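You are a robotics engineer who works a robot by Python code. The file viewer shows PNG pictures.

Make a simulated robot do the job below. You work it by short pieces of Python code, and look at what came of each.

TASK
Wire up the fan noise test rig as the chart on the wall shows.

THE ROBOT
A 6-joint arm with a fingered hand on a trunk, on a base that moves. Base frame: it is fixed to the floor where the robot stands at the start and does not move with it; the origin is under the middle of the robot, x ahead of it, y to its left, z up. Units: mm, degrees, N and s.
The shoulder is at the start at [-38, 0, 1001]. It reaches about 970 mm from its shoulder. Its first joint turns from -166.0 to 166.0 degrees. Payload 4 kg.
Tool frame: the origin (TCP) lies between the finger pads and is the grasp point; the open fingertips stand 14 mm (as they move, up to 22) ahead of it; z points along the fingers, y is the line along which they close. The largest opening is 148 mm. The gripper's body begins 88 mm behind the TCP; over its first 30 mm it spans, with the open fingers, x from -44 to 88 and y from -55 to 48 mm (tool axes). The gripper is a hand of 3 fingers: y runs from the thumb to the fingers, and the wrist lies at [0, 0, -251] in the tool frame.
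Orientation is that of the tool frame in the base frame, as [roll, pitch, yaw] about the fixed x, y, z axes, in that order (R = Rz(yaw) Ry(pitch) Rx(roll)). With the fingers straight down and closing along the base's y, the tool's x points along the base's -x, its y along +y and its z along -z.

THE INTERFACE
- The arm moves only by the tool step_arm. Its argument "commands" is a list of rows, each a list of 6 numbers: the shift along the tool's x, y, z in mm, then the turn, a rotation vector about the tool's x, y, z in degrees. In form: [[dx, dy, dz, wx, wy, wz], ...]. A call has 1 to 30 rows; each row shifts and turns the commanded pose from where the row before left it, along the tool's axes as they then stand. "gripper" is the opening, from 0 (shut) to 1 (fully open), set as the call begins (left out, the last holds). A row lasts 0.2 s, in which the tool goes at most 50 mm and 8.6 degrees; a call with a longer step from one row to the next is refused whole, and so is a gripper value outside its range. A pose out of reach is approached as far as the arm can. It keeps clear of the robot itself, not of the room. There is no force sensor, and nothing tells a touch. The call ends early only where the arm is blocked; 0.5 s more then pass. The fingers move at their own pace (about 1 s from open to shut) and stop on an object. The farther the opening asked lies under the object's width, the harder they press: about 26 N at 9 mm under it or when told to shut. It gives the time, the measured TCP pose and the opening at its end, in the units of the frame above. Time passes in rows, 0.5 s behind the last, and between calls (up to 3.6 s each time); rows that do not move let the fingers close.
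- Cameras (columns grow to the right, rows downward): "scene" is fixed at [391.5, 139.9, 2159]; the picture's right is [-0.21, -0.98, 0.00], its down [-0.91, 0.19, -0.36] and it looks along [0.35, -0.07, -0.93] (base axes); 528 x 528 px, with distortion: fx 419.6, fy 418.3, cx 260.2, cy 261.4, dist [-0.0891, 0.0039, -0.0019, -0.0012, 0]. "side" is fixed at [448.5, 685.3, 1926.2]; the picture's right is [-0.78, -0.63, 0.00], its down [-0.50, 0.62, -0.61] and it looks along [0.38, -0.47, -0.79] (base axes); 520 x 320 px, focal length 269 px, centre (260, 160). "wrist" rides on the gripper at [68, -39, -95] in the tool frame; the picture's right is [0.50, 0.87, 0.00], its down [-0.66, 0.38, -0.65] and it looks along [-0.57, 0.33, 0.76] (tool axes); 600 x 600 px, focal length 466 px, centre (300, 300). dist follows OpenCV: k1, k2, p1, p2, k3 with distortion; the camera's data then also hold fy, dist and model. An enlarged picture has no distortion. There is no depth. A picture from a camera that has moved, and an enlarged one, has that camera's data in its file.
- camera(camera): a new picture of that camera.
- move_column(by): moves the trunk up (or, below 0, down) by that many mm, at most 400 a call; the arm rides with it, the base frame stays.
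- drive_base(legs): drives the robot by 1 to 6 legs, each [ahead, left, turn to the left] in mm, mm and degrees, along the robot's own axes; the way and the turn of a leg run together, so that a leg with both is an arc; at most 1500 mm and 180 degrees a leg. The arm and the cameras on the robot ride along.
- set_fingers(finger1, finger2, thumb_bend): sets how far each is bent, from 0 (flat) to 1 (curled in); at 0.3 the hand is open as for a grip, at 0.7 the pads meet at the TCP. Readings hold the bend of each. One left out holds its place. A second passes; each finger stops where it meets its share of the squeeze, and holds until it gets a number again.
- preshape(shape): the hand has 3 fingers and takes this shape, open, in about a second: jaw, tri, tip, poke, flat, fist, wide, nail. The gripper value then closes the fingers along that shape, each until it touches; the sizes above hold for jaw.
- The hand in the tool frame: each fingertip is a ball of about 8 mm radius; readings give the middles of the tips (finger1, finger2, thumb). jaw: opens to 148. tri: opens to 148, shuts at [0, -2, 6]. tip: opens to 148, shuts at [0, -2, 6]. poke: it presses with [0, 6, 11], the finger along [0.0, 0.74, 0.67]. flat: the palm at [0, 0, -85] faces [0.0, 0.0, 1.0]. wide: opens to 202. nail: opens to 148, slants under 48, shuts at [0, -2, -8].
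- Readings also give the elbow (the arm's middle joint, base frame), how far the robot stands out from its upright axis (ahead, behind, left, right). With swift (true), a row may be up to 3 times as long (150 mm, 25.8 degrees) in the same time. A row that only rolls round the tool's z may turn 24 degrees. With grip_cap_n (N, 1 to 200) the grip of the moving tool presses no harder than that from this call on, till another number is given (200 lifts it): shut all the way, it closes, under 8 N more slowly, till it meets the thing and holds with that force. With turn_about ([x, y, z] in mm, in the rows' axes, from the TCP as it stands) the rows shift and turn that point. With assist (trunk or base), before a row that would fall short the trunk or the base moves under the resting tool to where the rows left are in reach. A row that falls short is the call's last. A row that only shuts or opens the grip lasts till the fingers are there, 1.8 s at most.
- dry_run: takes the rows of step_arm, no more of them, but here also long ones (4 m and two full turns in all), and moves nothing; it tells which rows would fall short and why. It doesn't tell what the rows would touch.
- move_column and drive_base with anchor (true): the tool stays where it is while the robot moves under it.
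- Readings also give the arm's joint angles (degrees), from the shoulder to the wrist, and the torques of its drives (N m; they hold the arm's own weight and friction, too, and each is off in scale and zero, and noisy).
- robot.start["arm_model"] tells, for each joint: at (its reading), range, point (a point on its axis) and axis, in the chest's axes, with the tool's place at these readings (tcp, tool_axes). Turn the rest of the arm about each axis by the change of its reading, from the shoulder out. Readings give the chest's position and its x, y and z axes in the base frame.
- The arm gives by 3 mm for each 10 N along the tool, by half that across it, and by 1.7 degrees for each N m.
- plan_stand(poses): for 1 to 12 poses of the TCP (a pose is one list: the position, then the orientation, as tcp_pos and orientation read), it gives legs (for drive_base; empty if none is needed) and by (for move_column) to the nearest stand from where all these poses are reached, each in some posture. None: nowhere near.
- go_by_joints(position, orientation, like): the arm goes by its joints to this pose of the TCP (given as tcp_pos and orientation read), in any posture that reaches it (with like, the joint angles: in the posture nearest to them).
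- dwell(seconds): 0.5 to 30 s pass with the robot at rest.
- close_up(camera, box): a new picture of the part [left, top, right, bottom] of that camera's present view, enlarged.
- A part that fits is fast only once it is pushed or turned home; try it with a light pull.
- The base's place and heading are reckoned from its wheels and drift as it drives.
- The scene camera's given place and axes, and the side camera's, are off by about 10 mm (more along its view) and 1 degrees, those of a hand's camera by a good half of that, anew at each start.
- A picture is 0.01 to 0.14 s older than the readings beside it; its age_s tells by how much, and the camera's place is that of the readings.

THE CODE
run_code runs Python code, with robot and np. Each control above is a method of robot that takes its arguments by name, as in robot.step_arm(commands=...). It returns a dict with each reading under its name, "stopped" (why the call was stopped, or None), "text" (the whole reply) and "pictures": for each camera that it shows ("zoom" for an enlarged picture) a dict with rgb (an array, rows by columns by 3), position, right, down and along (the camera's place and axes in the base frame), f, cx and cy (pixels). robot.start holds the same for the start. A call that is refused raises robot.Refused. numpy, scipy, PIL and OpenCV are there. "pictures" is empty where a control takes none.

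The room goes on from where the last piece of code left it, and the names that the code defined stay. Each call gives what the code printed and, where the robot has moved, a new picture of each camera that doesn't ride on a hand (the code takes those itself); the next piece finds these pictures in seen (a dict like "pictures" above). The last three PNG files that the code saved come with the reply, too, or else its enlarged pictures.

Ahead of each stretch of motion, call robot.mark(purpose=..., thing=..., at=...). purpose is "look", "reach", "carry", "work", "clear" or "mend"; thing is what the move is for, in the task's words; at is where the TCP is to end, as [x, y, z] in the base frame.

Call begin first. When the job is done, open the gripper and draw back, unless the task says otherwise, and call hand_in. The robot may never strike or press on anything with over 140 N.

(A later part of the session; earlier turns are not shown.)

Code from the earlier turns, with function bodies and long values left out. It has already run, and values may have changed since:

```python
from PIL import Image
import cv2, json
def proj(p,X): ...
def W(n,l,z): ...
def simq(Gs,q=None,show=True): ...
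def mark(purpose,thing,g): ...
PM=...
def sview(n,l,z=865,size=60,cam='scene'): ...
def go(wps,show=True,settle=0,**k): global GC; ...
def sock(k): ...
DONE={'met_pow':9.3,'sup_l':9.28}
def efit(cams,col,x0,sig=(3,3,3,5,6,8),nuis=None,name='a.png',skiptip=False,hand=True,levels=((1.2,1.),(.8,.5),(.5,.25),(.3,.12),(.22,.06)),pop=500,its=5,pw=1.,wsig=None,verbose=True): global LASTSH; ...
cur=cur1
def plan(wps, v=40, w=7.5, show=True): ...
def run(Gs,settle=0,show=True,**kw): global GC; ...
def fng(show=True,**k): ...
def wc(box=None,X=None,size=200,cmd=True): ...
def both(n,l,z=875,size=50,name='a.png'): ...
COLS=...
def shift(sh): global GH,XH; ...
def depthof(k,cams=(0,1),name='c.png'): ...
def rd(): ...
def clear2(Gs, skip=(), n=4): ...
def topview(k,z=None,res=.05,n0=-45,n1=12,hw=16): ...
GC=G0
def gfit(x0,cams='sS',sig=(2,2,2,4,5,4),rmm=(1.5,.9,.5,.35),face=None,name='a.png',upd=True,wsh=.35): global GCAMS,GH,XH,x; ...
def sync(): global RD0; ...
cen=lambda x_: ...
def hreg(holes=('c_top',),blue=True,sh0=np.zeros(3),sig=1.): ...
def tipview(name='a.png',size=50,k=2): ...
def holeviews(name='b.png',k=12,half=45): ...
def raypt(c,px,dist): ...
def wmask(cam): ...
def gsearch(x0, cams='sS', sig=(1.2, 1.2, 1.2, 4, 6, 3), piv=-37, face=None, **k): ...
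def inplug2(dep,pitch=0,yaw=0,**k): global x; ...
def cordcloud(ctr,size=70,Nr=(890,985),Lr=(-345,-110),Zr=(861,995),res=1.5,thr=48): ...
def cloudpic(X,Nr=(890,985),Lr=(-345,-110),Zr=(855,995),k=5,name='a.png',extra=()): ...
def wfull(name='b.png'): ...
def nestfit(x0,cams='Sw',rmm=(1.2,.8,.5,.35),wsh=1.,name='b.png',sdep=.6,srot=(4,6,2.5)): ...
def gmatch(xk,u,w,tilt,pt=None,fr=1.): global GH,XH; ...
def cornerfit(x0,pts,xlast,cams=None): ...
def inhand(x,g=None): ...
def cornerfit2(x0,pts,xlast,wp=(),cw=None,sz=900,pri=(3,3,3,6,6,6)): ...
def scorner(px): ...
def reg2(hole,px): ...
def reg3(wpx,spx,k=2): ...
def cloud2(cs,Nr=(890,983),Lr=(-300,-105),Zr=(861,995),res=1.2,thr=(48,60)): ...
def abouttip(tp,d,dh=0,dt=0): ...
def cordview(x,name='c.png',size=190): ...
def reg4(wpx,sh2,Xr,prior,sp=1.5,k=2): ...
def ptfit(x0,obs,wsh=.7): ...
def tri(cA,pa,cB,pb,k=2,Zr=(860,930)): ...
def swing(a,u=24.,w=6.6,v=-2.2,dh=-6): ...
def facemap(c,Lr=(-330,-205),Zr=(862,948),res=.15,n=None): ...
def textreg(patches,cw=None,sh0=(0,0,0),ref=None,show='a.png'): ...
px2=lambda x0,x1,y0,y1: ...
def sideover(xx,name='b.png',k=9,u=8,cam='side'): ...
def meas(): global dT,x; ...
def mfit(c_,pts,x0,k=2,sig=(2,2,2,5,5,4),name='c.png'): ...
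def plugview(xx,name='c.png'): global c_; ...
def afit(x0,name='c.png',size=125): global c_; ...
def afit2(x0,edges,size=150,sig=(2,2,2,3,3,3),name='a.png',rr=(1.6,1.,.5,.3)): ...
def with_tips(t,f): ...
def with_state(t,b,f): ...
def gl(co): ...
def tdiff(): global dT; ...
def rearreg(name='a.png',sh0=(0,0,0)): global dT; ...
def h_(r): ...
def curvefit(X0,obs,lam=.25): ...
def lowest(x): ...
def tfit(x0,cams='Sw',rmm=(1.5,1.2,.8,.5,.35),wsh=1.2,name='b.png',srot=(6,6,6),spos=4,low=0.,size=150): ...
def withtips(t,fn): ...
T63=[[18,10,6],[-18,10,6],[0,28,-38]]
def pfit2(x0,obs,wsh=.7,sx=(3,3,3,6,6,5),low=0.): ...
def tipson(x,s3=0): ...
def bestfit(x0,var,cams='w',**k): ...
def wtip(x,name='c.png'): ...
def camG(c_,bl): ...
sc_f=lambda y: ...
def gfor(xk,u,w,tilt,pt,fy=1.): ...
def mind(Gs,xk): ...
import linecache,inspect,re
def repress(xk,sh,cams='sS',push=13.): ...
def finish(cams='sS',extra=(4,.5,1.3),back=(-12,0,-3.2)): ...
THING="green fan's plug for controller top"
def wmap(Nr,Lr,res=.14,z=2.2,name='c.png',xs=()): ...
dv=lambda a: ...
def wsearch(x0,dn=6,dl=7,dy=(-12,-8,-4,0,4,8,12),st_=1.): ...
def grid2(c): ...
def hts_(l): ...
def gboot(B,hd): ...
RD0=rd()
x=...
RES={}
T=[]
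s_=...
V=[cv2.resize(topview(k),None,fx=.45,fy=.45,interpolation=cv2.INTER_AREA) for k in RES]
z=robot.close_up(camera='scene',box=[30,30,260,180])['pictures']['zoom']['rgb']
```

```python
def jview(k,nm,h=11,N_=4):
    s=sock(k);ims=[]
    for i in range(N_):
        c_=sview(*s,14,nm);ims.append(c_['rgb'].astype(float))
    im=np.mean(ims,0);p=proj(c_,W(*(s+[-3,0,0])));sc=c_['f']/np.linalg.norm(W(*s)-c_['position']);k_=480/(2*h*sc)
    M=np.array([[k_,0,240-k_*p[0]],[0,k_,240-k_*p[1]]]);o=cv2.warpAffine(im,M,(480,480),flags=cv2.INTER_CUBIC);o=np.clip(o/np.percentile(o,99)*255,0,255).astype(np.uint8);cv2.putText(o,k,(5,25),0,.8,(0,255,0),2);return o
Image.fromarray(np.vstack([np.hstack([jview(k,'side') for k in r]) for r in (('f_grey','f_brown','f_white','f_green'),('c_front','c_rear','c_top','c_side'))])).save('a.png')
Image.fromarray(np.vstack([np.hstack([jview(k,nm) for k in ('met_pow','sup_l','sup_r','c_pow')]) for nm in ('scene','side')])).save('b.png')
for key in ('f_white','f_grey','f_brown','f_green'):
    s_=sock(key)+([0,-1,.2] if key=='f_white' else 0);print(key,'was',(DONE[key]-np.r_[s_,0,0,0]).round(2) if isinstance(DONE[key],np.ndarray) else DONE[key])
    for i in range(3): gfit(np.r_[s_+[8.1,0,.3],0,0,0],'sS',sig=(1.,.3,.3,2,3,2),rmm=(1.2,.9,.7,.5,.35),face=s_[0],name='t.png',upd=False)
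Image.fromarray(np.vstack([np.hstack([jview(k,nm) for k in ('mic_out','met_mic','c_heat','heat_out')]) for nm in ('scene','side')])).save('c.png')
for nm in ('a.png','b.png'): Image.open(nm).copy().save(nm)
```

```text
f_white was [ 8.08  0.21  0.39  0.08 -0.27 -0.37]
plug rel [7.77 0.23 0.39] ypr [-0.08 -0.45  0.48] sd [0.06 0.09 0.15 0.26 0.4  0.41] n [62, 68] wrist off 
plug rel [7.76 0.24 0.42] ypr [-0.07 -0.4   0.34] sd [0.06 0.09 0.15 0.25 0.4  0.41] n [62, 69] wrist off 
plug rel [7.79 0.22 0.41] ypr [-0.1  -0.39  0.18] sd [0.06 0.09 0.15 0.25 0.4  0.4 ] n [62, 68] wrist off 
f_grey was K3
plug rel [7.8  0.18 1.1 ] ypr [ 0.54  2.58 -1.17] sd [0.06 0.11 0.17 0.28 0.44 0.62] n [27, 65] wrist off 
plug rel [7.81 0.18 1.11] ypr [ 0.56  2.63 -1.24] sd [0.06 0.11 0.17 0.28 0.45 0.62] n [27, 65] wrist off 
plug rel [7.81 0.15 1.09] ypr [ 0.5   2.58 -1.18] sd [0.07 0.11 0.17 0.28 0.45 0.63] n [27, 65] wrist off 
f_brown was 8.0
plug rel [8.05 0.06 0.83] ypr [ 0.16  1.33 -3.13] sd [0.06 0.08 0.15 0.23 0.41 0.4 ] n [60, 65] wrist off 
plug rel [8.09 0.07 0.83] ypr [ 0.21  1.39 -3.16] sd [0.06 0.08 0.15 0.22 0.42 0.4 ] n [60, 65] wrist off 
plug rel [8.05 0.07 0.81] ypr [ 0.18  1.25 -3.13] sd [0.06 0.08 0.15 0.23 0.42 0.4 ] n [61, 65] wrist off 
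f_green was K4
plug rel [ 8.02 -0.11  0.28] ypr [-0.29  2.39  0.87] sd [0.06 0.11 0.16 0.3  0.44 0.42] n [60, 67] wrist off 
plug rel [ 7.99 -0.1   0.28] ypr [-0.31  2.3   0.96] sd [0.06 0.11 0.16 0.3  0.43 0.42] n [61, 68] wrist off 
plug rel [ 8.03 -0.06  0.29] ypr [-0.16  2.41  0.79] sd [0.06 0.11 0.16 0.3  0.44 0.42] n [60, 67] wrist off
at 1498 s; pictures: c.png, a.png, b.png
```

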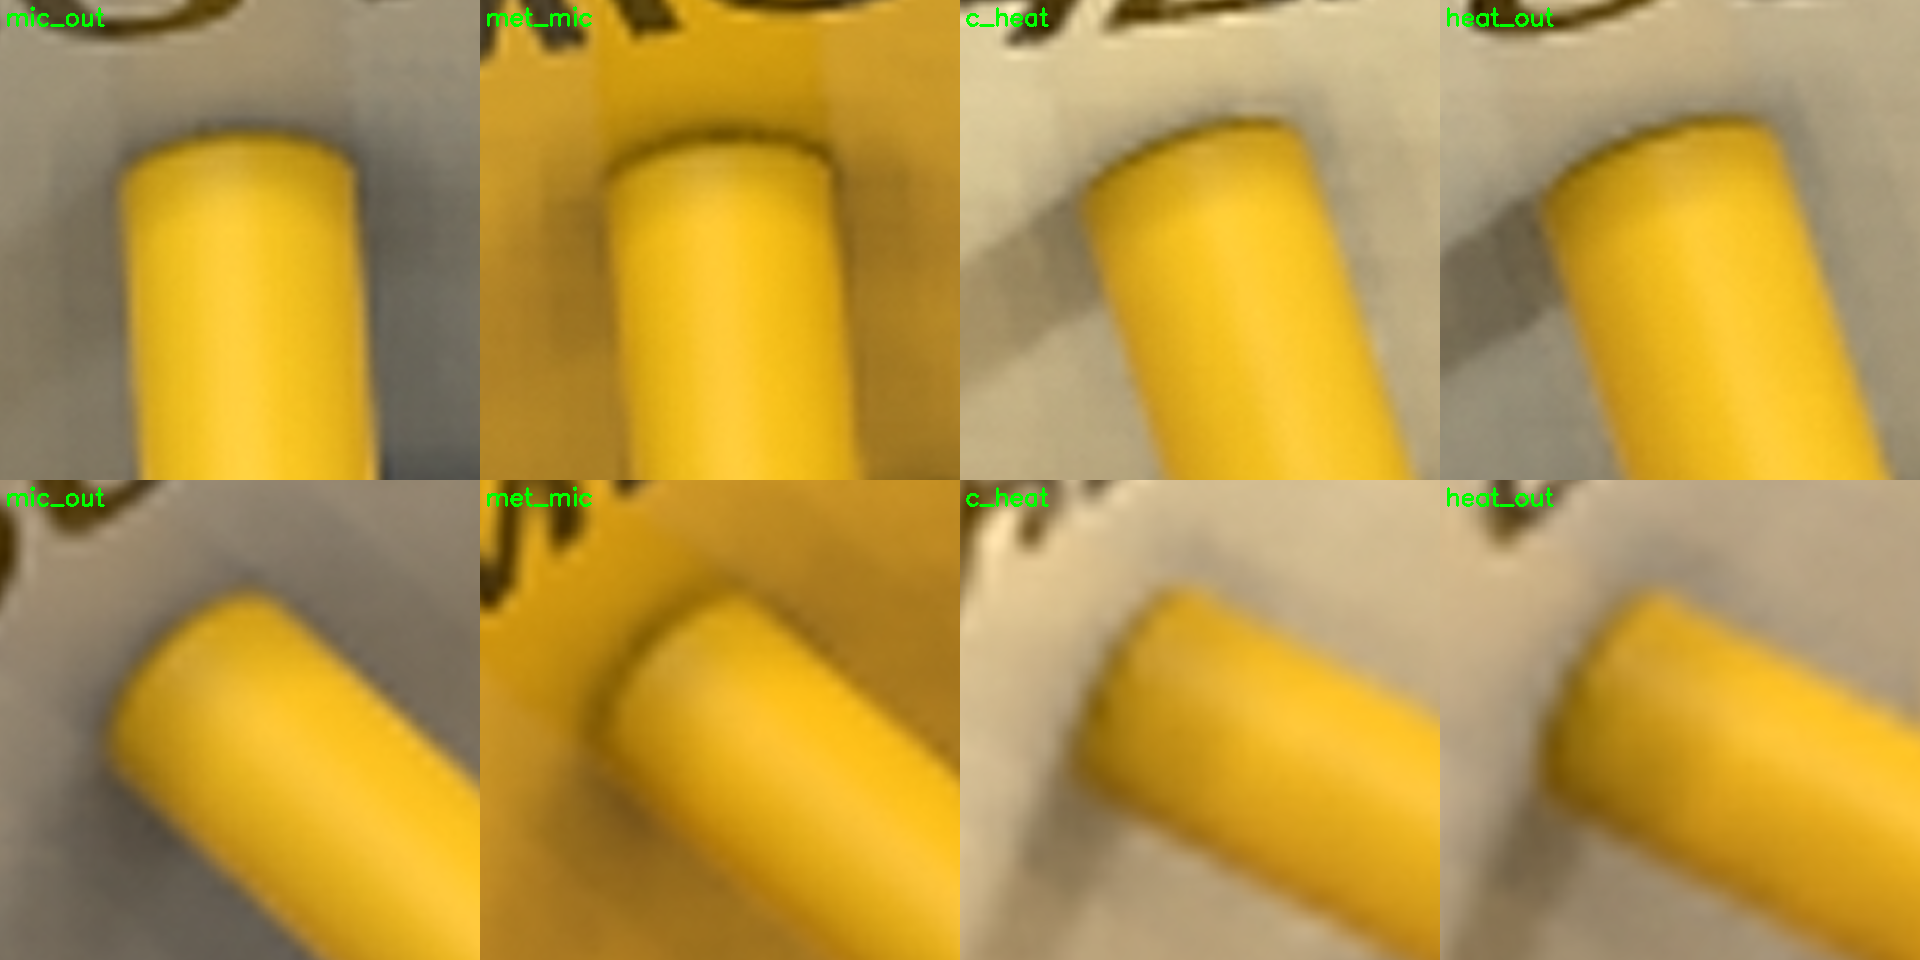

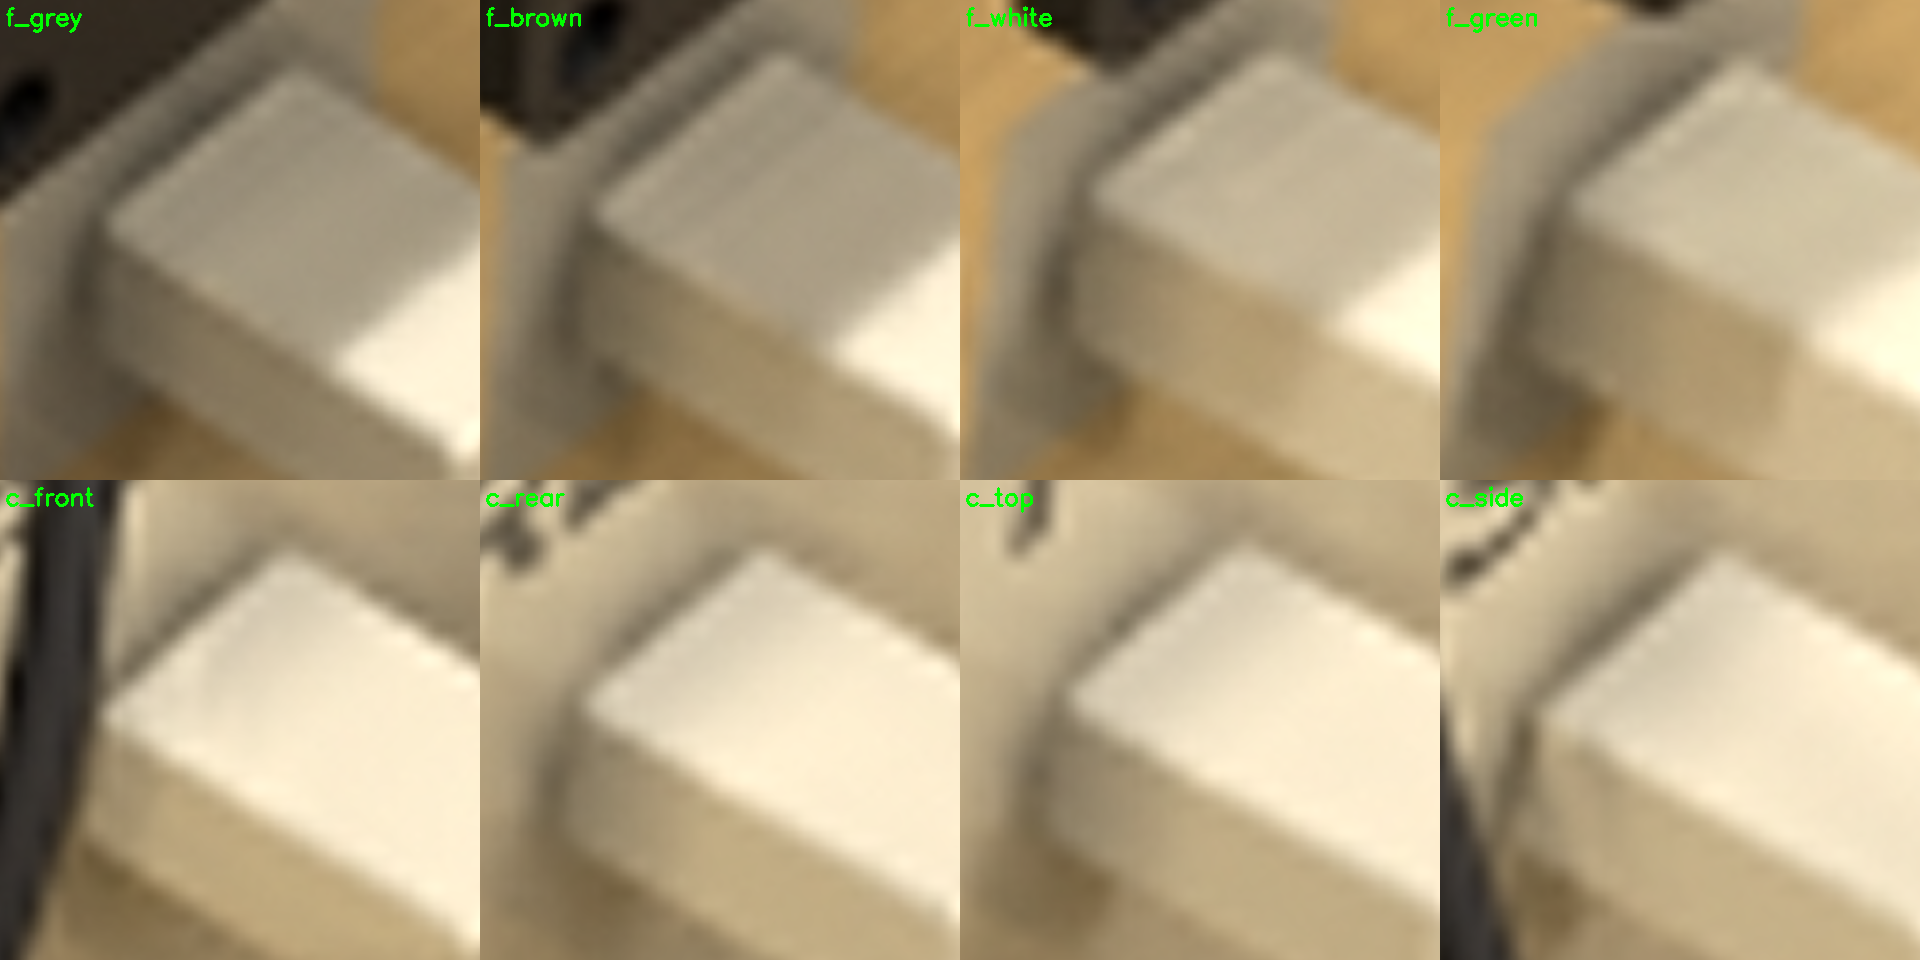

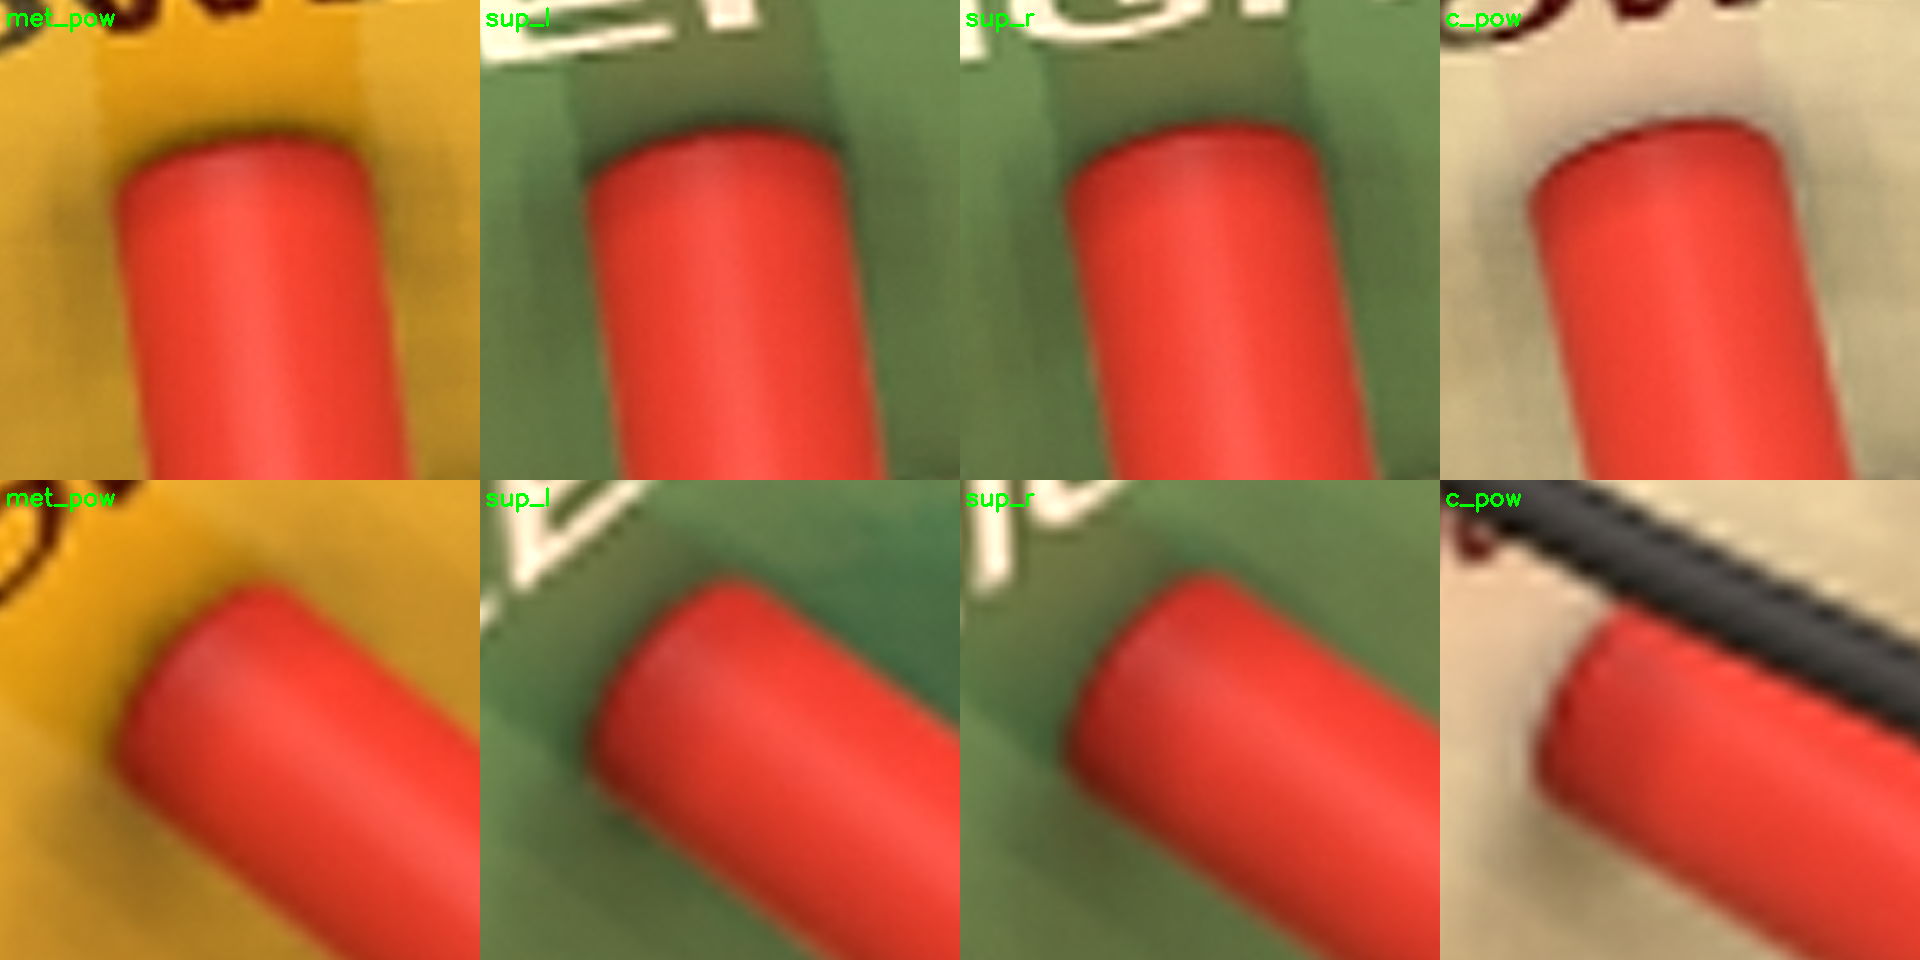

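```python
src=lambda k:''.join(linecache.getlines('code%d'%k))
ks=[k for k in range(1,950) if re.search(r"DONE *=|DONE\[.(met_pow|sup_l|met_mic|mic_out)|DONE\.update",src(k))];print(ks)
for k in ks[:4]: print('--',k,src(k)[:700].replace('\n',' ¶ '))
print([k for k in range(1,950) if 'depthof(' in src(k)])
for k in ('met_pow','sup_l','sup_r','c_pow','mic_out','met_mic'):
    s=sock(k);col=COLS[k];o=[]
    for cams in ((0,),(1,),(0,1)):
        cs=[sview(s[0]-12,s[1],s[2],30) if j==0 else sview(s[0]-12,s[1],s[2],22,'side') for j in cams]
        x_=efit(cs,col,np.r_[s+[PM[col]['t'][0]-.5,0,0],0,0,0],sig=(2.5,.05,.05,1.5,1,.01),skiptip=True,name='t.png',verbose=False);o.append(round(x_[0]-s[0]-PM[col]['t'][0],2))
    print(k,s,o)
```

```text
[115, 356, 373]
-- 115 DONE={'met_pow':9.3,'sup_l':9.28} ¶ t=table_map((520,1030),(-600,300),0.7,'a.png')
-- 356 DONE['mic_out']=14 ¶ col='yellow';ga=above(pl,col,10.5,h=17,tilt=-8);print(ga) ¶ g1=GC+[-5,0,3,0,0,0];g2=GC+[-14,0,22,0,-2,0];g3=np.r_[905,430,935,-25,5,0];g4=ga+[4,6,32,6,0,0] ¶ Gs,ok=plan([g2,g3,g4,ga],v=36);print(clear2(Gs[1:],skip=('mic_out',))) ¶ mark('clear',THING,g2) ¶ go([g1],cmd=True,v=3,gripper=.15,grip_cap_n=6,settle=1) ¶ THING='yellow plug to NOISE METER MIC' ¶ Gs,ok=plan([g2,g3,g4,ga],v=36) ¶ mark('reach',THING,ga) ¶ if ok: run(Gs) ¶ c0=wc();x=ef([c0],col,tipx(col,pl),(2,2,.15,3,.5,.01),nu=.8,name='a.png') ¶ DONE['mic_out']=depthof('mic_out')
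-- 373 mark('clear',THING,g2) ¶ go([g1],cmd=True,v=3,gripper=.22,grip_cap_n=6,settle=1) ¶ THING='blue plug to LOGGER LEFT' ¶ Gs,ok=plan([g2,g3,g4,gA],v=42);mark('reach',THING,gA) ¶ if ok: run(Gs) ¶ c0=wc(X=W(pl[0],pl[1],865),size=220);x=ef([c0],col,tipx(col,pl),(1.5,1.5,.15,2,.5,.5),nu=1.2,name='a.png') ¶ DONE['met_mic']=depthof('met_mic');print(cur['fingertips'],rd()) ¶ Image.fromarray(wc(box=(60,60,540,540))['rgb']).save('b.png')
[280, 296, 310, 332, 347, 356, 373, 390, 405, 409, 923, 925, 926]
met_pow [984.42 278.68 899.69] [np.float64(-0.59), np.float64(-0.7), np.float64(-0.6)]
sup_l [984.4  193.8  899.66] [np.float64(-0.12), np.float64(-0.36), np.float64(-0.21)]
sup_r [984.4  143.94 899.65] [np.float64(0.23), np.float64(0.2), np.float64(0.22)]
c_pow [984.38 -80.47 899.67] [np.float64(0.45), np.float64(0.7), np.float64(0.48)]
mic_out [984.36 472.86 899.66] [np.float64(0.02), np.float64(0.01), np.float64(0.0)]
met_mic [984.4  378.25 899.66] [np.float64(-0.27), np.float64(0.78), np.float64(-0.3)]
at 1498 s; pictures: t.png
```

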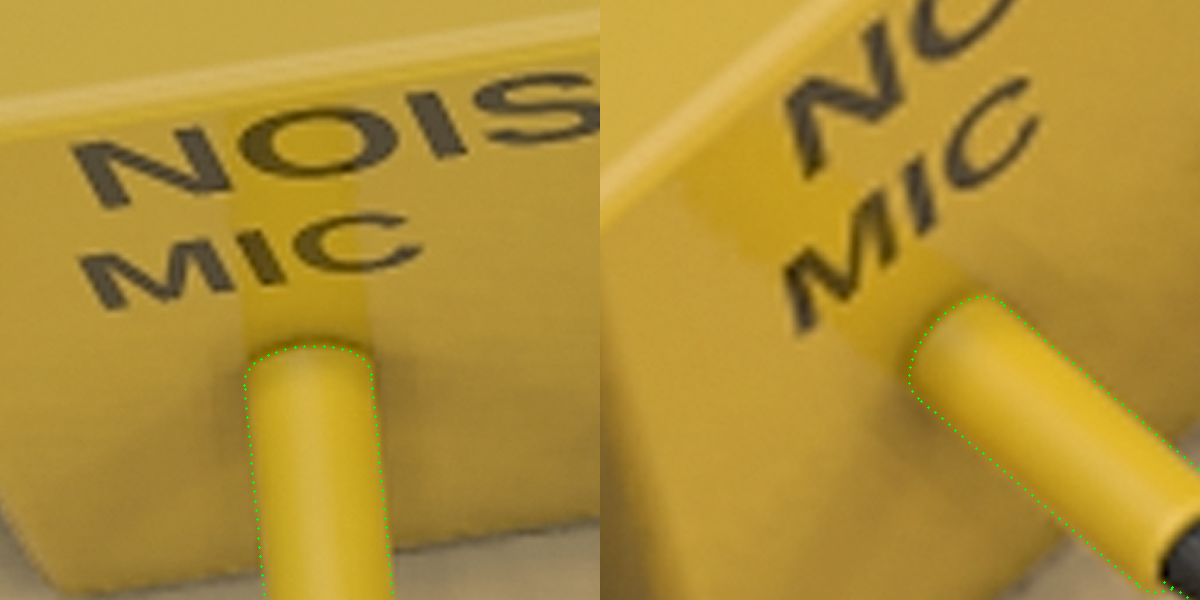

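```python
key='f_white';s_=sock(key)+[0,-1,.2];THING="white fan's plug";xk=np.r_[s_+[7.78,.2,.4],-.1,-.4,0]
gF=gmatch(xk,-4.4,3.4,47);print(gF,withtips(T63,lambda:clear2([gF])[:2]));mark('mend',THING,gF)
Gs,ok=plan([np.r_[840,-290,1060,0,45,0],gF+[-70,0,28,0,0,0],gF+[-20,0,13,0,0,0]],v=26);simq(Gs);run(Gs,settle=1)
x,sh=nestfit(xk,'sSw',rmm=(2.4,1.8,1.4,1,.7,.5,.35),name='b.png',wsh=1.5,sdep=.2,srot=(1,1,1));print(tipson(x,sh),RD0,rd());wfull('c.png')
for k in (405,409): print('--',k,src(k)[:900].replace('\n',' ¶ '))
print(PM['red'],sock('met_pow'),sock('sup_l'),sock('met_usb'))
```

```text
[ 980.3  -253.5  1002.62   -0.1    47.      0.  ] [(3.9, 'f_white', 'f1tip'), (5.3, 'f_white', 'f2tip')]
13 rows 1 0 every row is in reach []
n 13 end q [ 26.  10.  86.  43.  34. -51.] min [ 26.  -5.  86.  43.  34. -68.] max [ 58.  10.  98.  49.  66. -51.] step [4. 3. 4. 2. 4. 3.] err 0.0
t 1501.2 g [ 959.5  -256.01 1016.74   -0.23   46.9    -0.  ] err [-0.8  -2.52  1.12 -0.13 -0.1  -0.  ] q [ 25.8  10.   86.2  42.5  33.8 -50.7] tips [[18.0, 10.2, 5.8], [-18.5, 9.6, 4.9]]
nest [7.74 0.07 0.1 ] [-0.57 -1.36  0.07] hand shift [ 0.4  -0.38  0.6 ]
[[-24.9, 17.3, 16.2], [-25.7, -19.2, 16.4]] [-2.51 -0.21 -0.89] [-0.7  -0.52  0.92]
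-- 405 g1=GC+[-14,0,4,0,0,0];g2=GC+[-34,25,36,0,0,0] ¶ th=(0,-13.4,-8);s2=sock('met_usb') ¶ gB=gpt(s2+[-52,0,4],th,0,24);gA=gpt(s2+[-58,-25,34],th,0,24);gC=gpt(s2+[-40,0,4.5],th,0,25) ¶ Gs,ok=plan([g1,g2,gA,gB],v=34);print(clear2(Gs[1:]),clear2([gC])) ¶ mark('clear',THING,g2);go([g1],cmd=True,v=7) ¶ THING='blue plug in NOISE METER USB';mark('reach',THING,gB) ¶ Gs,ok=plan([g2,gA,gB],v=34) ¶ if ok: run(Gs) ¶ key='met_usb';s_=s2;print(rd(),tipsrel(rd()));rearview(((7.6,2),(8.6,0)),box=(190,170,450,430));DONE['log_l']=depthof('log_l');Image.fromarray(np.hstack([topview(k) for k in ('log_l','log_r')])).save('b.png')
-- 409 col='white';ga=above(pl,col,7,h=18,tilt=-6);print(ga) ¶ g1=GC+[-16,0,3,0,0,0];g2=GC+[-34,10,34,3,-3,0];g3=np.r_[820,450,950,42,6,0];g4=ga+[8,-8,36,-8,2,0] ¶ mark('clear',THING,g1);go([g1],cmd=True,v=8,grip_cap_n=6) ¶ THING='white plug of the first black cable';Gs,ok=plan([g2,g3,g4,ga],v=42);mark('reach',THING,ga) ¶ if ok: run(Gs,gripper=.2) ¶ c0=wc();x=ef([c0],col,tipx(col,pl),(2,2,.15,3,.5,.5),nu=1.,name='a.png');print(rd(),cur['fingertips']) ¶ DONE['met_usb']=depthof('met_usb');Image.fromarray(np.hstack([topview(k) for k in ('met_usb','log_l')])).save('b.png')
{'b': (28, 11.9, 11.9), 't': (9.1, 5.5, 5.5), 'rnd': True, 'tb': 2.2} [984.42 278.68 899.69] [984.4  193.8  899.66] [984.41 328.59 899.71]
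at 1501 s; pictures: scene, side, b.png, c.png
```

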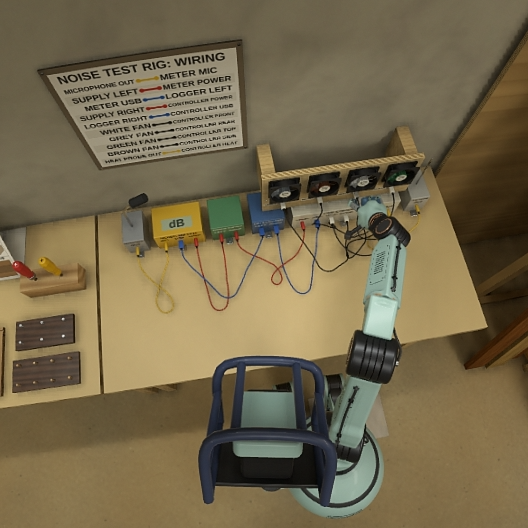

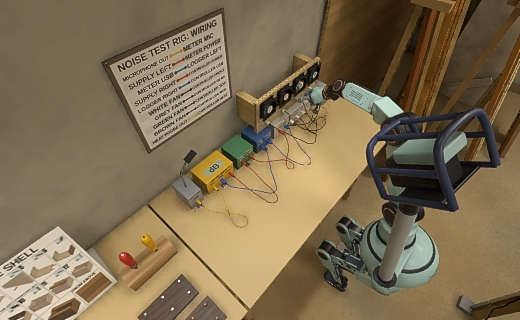

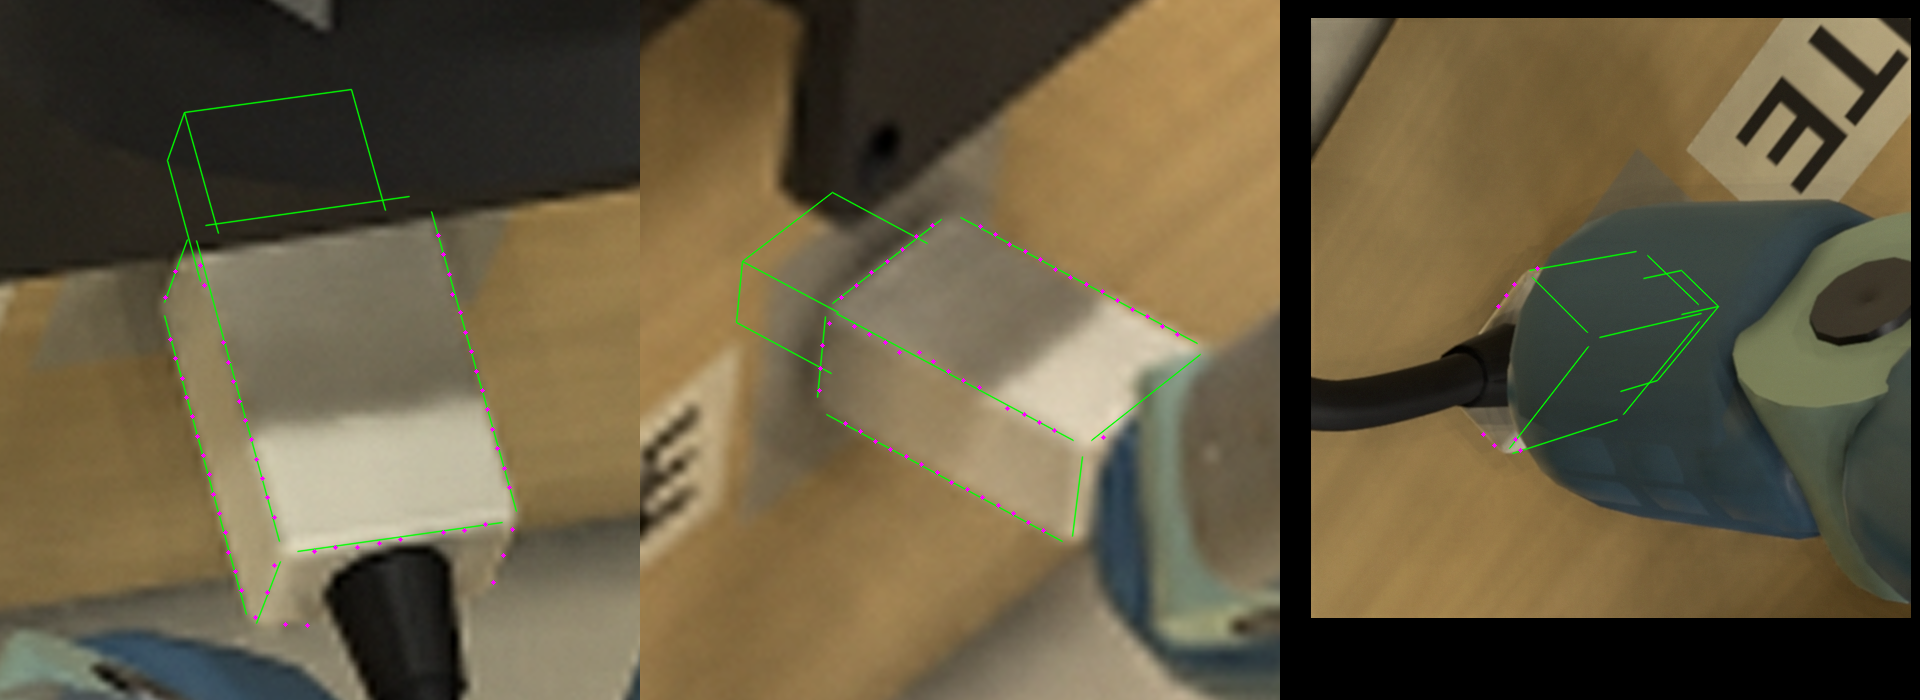

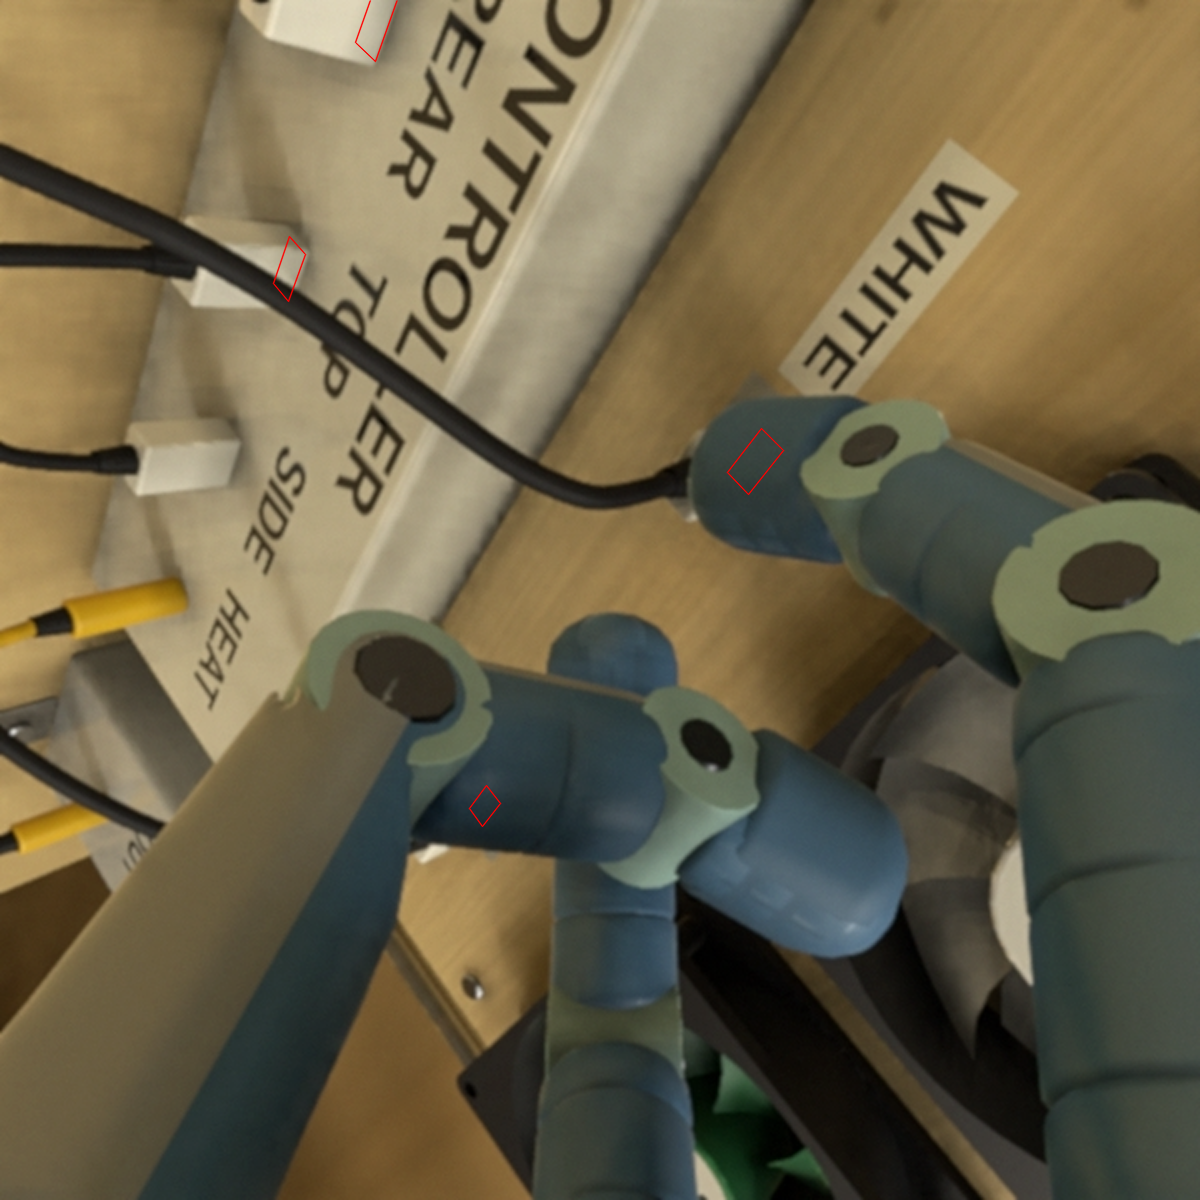

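```python
shift(sh);gF=gmatch(xk,-4.4,2.9,47);go([gF+[-7,0,3,0,0,0],gF],cmd=True,v=7,settle=1)
fng(a=.725,b=.725);T=np.array(cur['fingertips'])[:2];gap=T[0,0]-T[1,0];print(gap,tipson(xk),cur['joint torques']);cordview(xk,'c.png')
if 13.5<gap<20:
    G0=GC.copy();print(clear2([G0+[12,0,2.3,0,0,0]])[:2]);run(np.array([G0+np.r_[12.5*f,0,2.4*f,0,0,0] for f in (.2,.4,.6,.8,1)]));print(cur['joint torques'])
    gfit(np.r_[s_+[8.2,0,.3],0,1,0],'sS',sig=(1.,.3,.3,2,3,2),rmm=(1.2,.9,.7,.5,.35),face=s_[0],name='b.png')
    G0=GC.copy();mark('clear',THING,G0+[-80,2,24,0,0,0]);run(np.array([G0+np.r_[-9.5*f,0,-2.4*f,0,0,0] for f in (.3,.6,.85,1)]));print(cur['joint torques']);fng(a=.63,b=.63)
    G0=GC.copy();Gs,ok=plan([G0+[-22,0,12,0,0,0],G0+[-75,15,30,0,0,0]],v=16);run(Gs)
    gfit(np.r_[s_+[8.2,0,.3],0,0,0],'sS',sig=(1.,.3,.3,2,3,2),rmm=(1.2,.9,.7,.5,.35),face=s_[0],name='a.png',upd=False)
def vred(k,pr):  # white-plug stand-in with the same rear face
    return np.r_[sock(k)+[30-28-pr,0,0],0,0,0]
gS=gmatch(vred('sup_l',.4),-4.4,3.4,44);gM=gmatch(vred('met_pow',.8),-4.4,3.4,44)
wp=[np.r_[895,-100,1030,0,45,0],np.r_[900,140,1005,0,44,0],gS+[-6,0,55,0,0,0],gS+[0,0,15,0,0,0]]
Gs,ok=plan(wp+[gS+[14,0,2,0,0,0],gM+[0,0,40,0,0,0],gM+[14,0,2,0,0,0]],v=40);print(ok);simq(Gs)
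```

```text
t 1502.8 g [ 978.35 -254.62 1003.04   -0.23   46.9     0.1 ] err [-1.94 -1.13  0.92 -0.13 -0.1   0.1 ] q [ 24.5  13.3  83.5  41.9  32.6 -49.7] tips [[18.0, 10.2, 5.8], [-18.5, 9.6, 4.9]]
t 1504.1 bend [0.7, 0.69, 1.0] [[7.8, 2.5, 5.4], [-8.8, 2.9, 6.8], [0.6, 28.1, -39.0]] w 36.9
16.6 [[-10.3, 7.8, -2.5], [-9.0, -8.8, -3.2]] [3.35, -18.02, 0.49, -7.07, 0.25, -0.35, 0.08]
[(-7.1, 'f_white', 'f1tip'), (-4.6, 'f_white', 'f2tip')]
t 1505.4 g [ 985.89 -254.42 1005.64   -0.13   46.7     0.1 ] err [-6.91 -0.93  1.12 -0.03 -0.3   0.1 ] q [ 24.1  14.6  80.9  39.9  33.5 -47.4] tips [[5.9, -3.1, 2.2], [-9.9, -2.0, 4.5]]
[1.36, -17.85, 0.42, -11.41, 1.02, -2.18, 0.11]
plug rel [8.   0.27 0.85] ypr [2.76 2.88 0.11] sd [0.09 0.18 0.24 0.58 0.77 0.74] n [21, 24] wrist off 
t 1506.3 g [ 981.57 -255.17 1001.74   -0.23   47.      0.2 ] err [-1.73 -1.67 -0.38 -0.13  0.    0.2 ] q [ 24.4  13.7  82.8  41.4  32.7 -49.2] tips [[5.9, 0.5, 3.9], [-10.1, 2.0, 6.4]]
[3.8, -17.91, 0.42, -8.32, 0.32, -0.94, 0.12]
t 1507.2 bend [0.64, 0.63, 1.0] [[17.2, 9.3, 4.2], [-17.6, 8.3, 6.5], [-0.6, 27.3, -41.7]] w 38.0
8 rows 1 0 every row is in reach []
t 1509.3 g [ 906.3  -239.17 1033.14   -0.23   47.      0.2 ] err [-1.99 -0.68  1.02 -0.13  0.    0.2 ] q [ 27.2   1.3  96.3  45.4  33.8 -54.3] tips [[17.9, 11.5, 5.2], [-17.8, 10.2, 5.7]]
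plug rel [7.93 0.36 0.45] ypr [ 2.25  0.1  -0.39] sd [0.06 0.1  0.15 0.26 0.41 0.41] n [62, 70] wrist off 
19 rows 1 0 every row is in reach []
True
n 19 end q [-38.  26.  78. -55.  39.  71.] min [-39.  -6.  78. -56.  24. -51.] max [ 25.  26. 104.  43.  41.  71.] step [ 6.  5.  5. 13.  5. 15.] err 0.0
at 1509 s; pictures: scene, side, c.png, b.png, a.png
```

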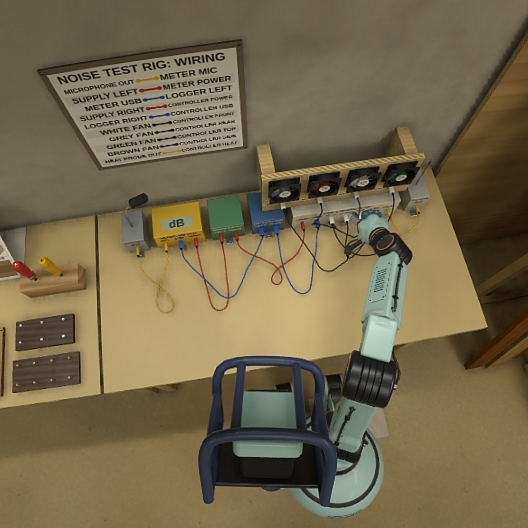

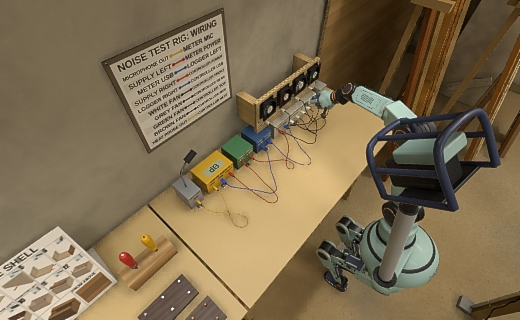

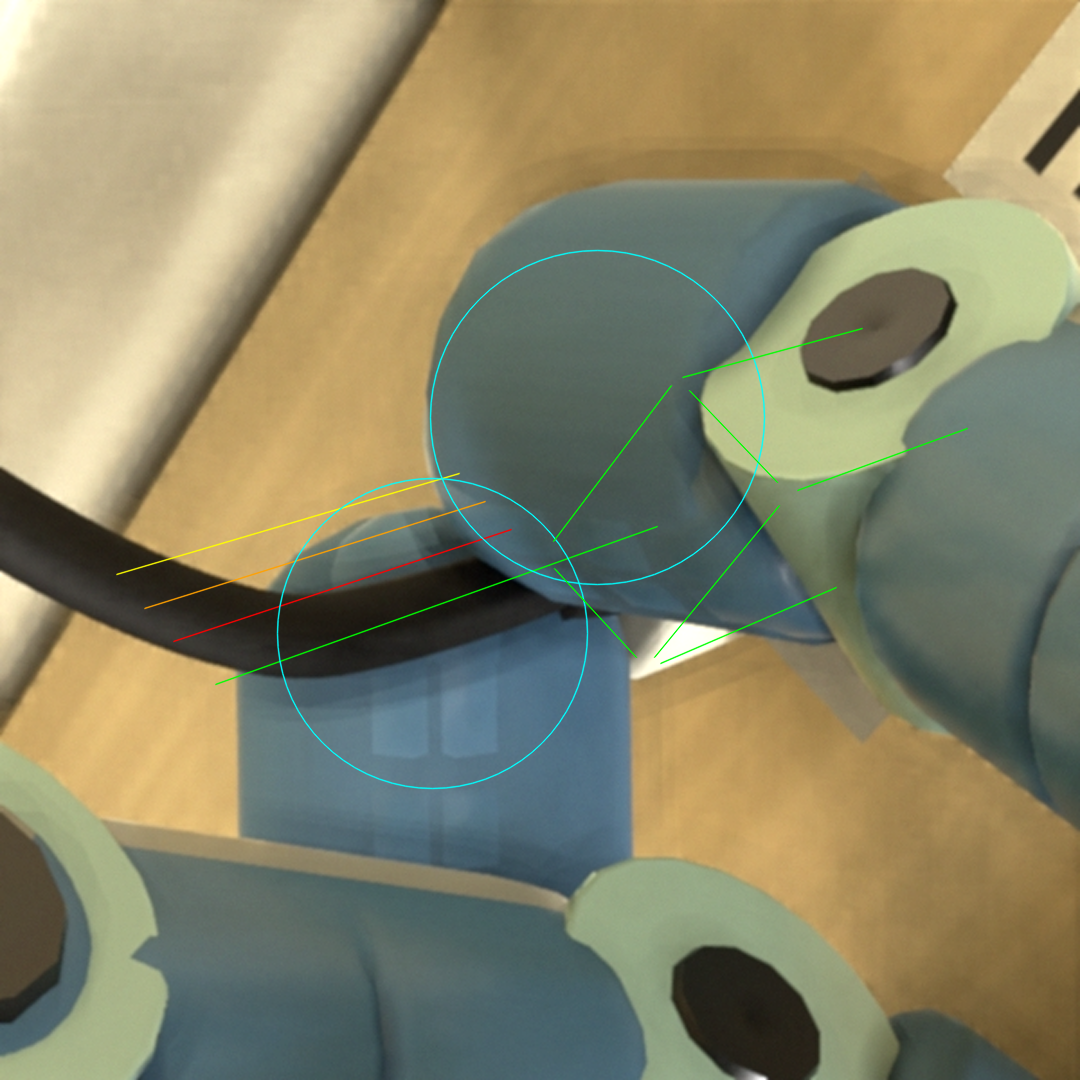

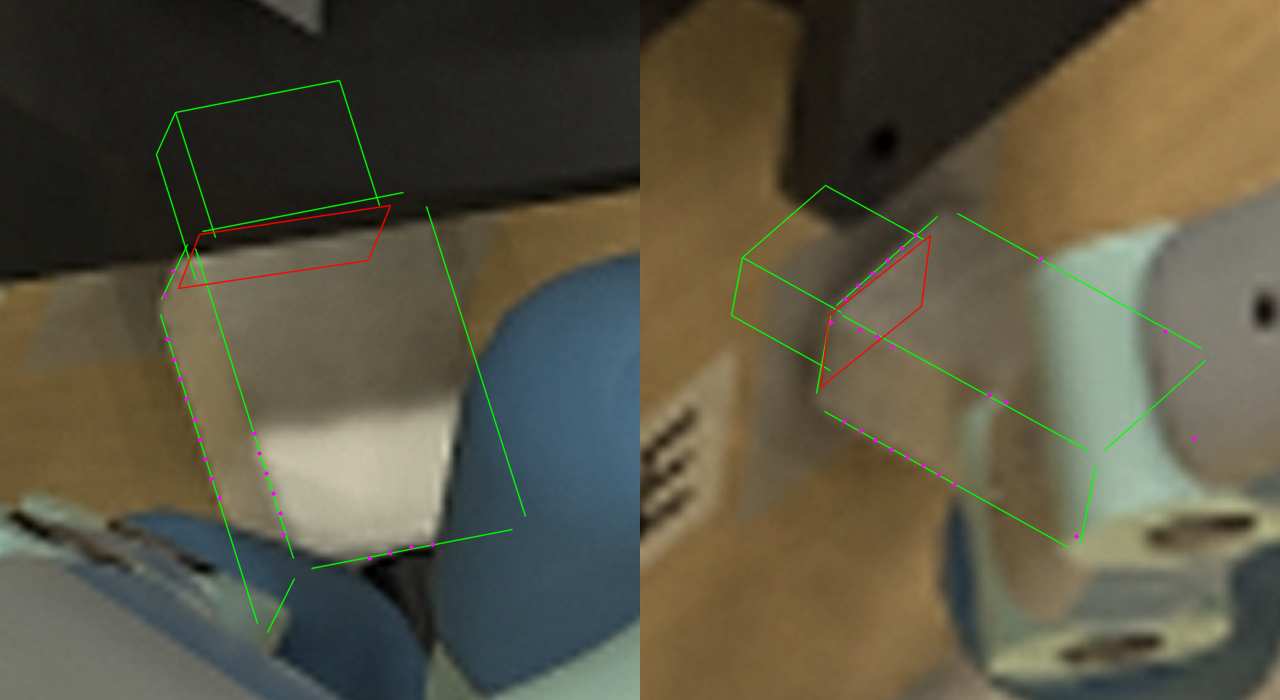

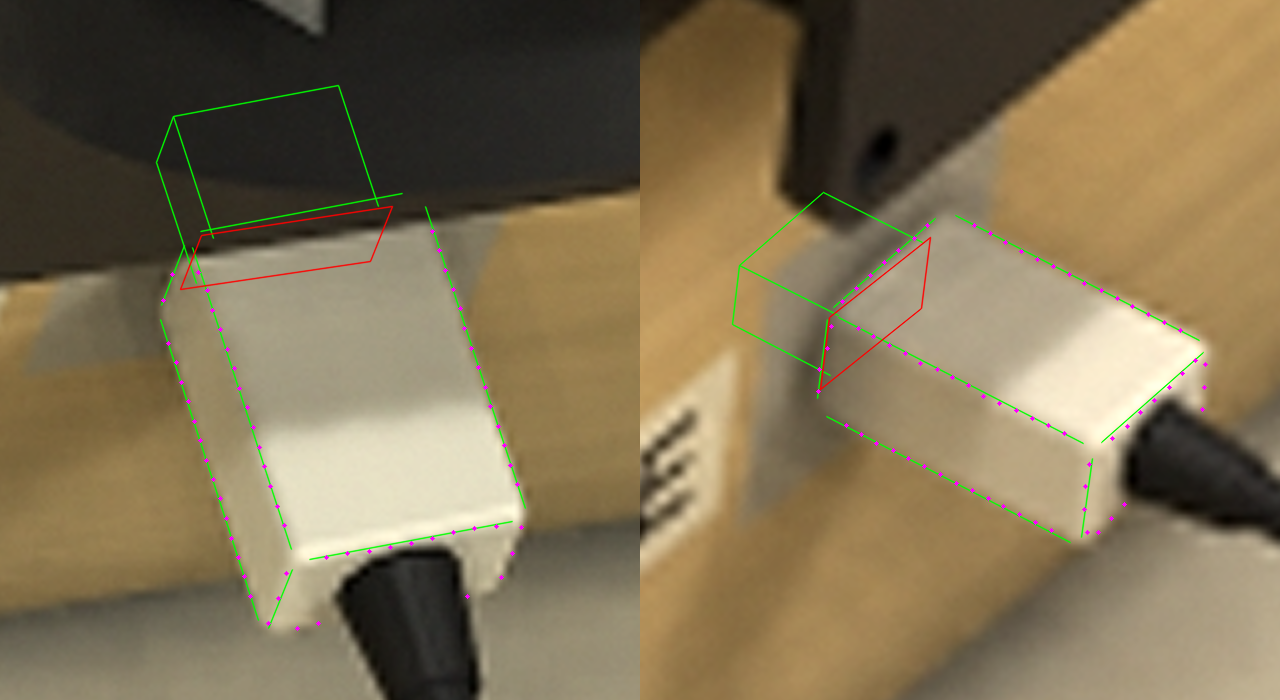

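```python
key='sup_l';s_=sock(key);THING='red plug in supply left';mark('mend',THING,gS)
Gs,ok=plan([np.r_[895,-100,1030,0,45,0],np.r_[900,140,1005,0,44,0],gS+[-6,0,55,0,0,0],gS+[0,0,15,0,0,0]],v=32);print(withtips(T63,lambda:clear2(Gs)[:3]));run(Gs,settle=1)
def redreg(k,pr):
    s=sock(k);xl=np.r_[s+[9.1-pr,0,0],0,0,0];c_=wc(X=W(*(s+[-20,0,0])),size=160)
    xw=efit([c_],'red',xl,sig=(1.5,1.5,1.2,.3,.3,.01),skiptip=True,name='a.png',verbose=False);print('plug seen from hand',xw-xl,rd());return xw-xl
dS=redreg('sup_l',.4);wfull('c.png');both(*(s_+[-25,0,5]),40,'b.png')
```

```text
18 rows 1 0 every row is in reach []
[(12.3, 'sup_l', 'f1tip'), (12.3, 'sup_l', 'f2tip'), (21.5, 'sup_r', 'f2tip')]
t 1513.3 g [938.33 191.32 925.57  -0.03  43.8    0.2 ] err [-1.32 -2.48 -0.55 -0.03 -0.2   0.2 ] q [-31.3  16.2  91.4 -55.1  31.8  68.8] tips [[17.9, 11.5, 5.2], [-17.8, 10.2, 5.7]]
plug seen from hand [-0.8   0.89 -0.11  0.1  -0.25 -0.  ] [-1.22 -0.48 -0.75]
at 1513 s; pictures: scene, side, a.png, c.png, b.png
```

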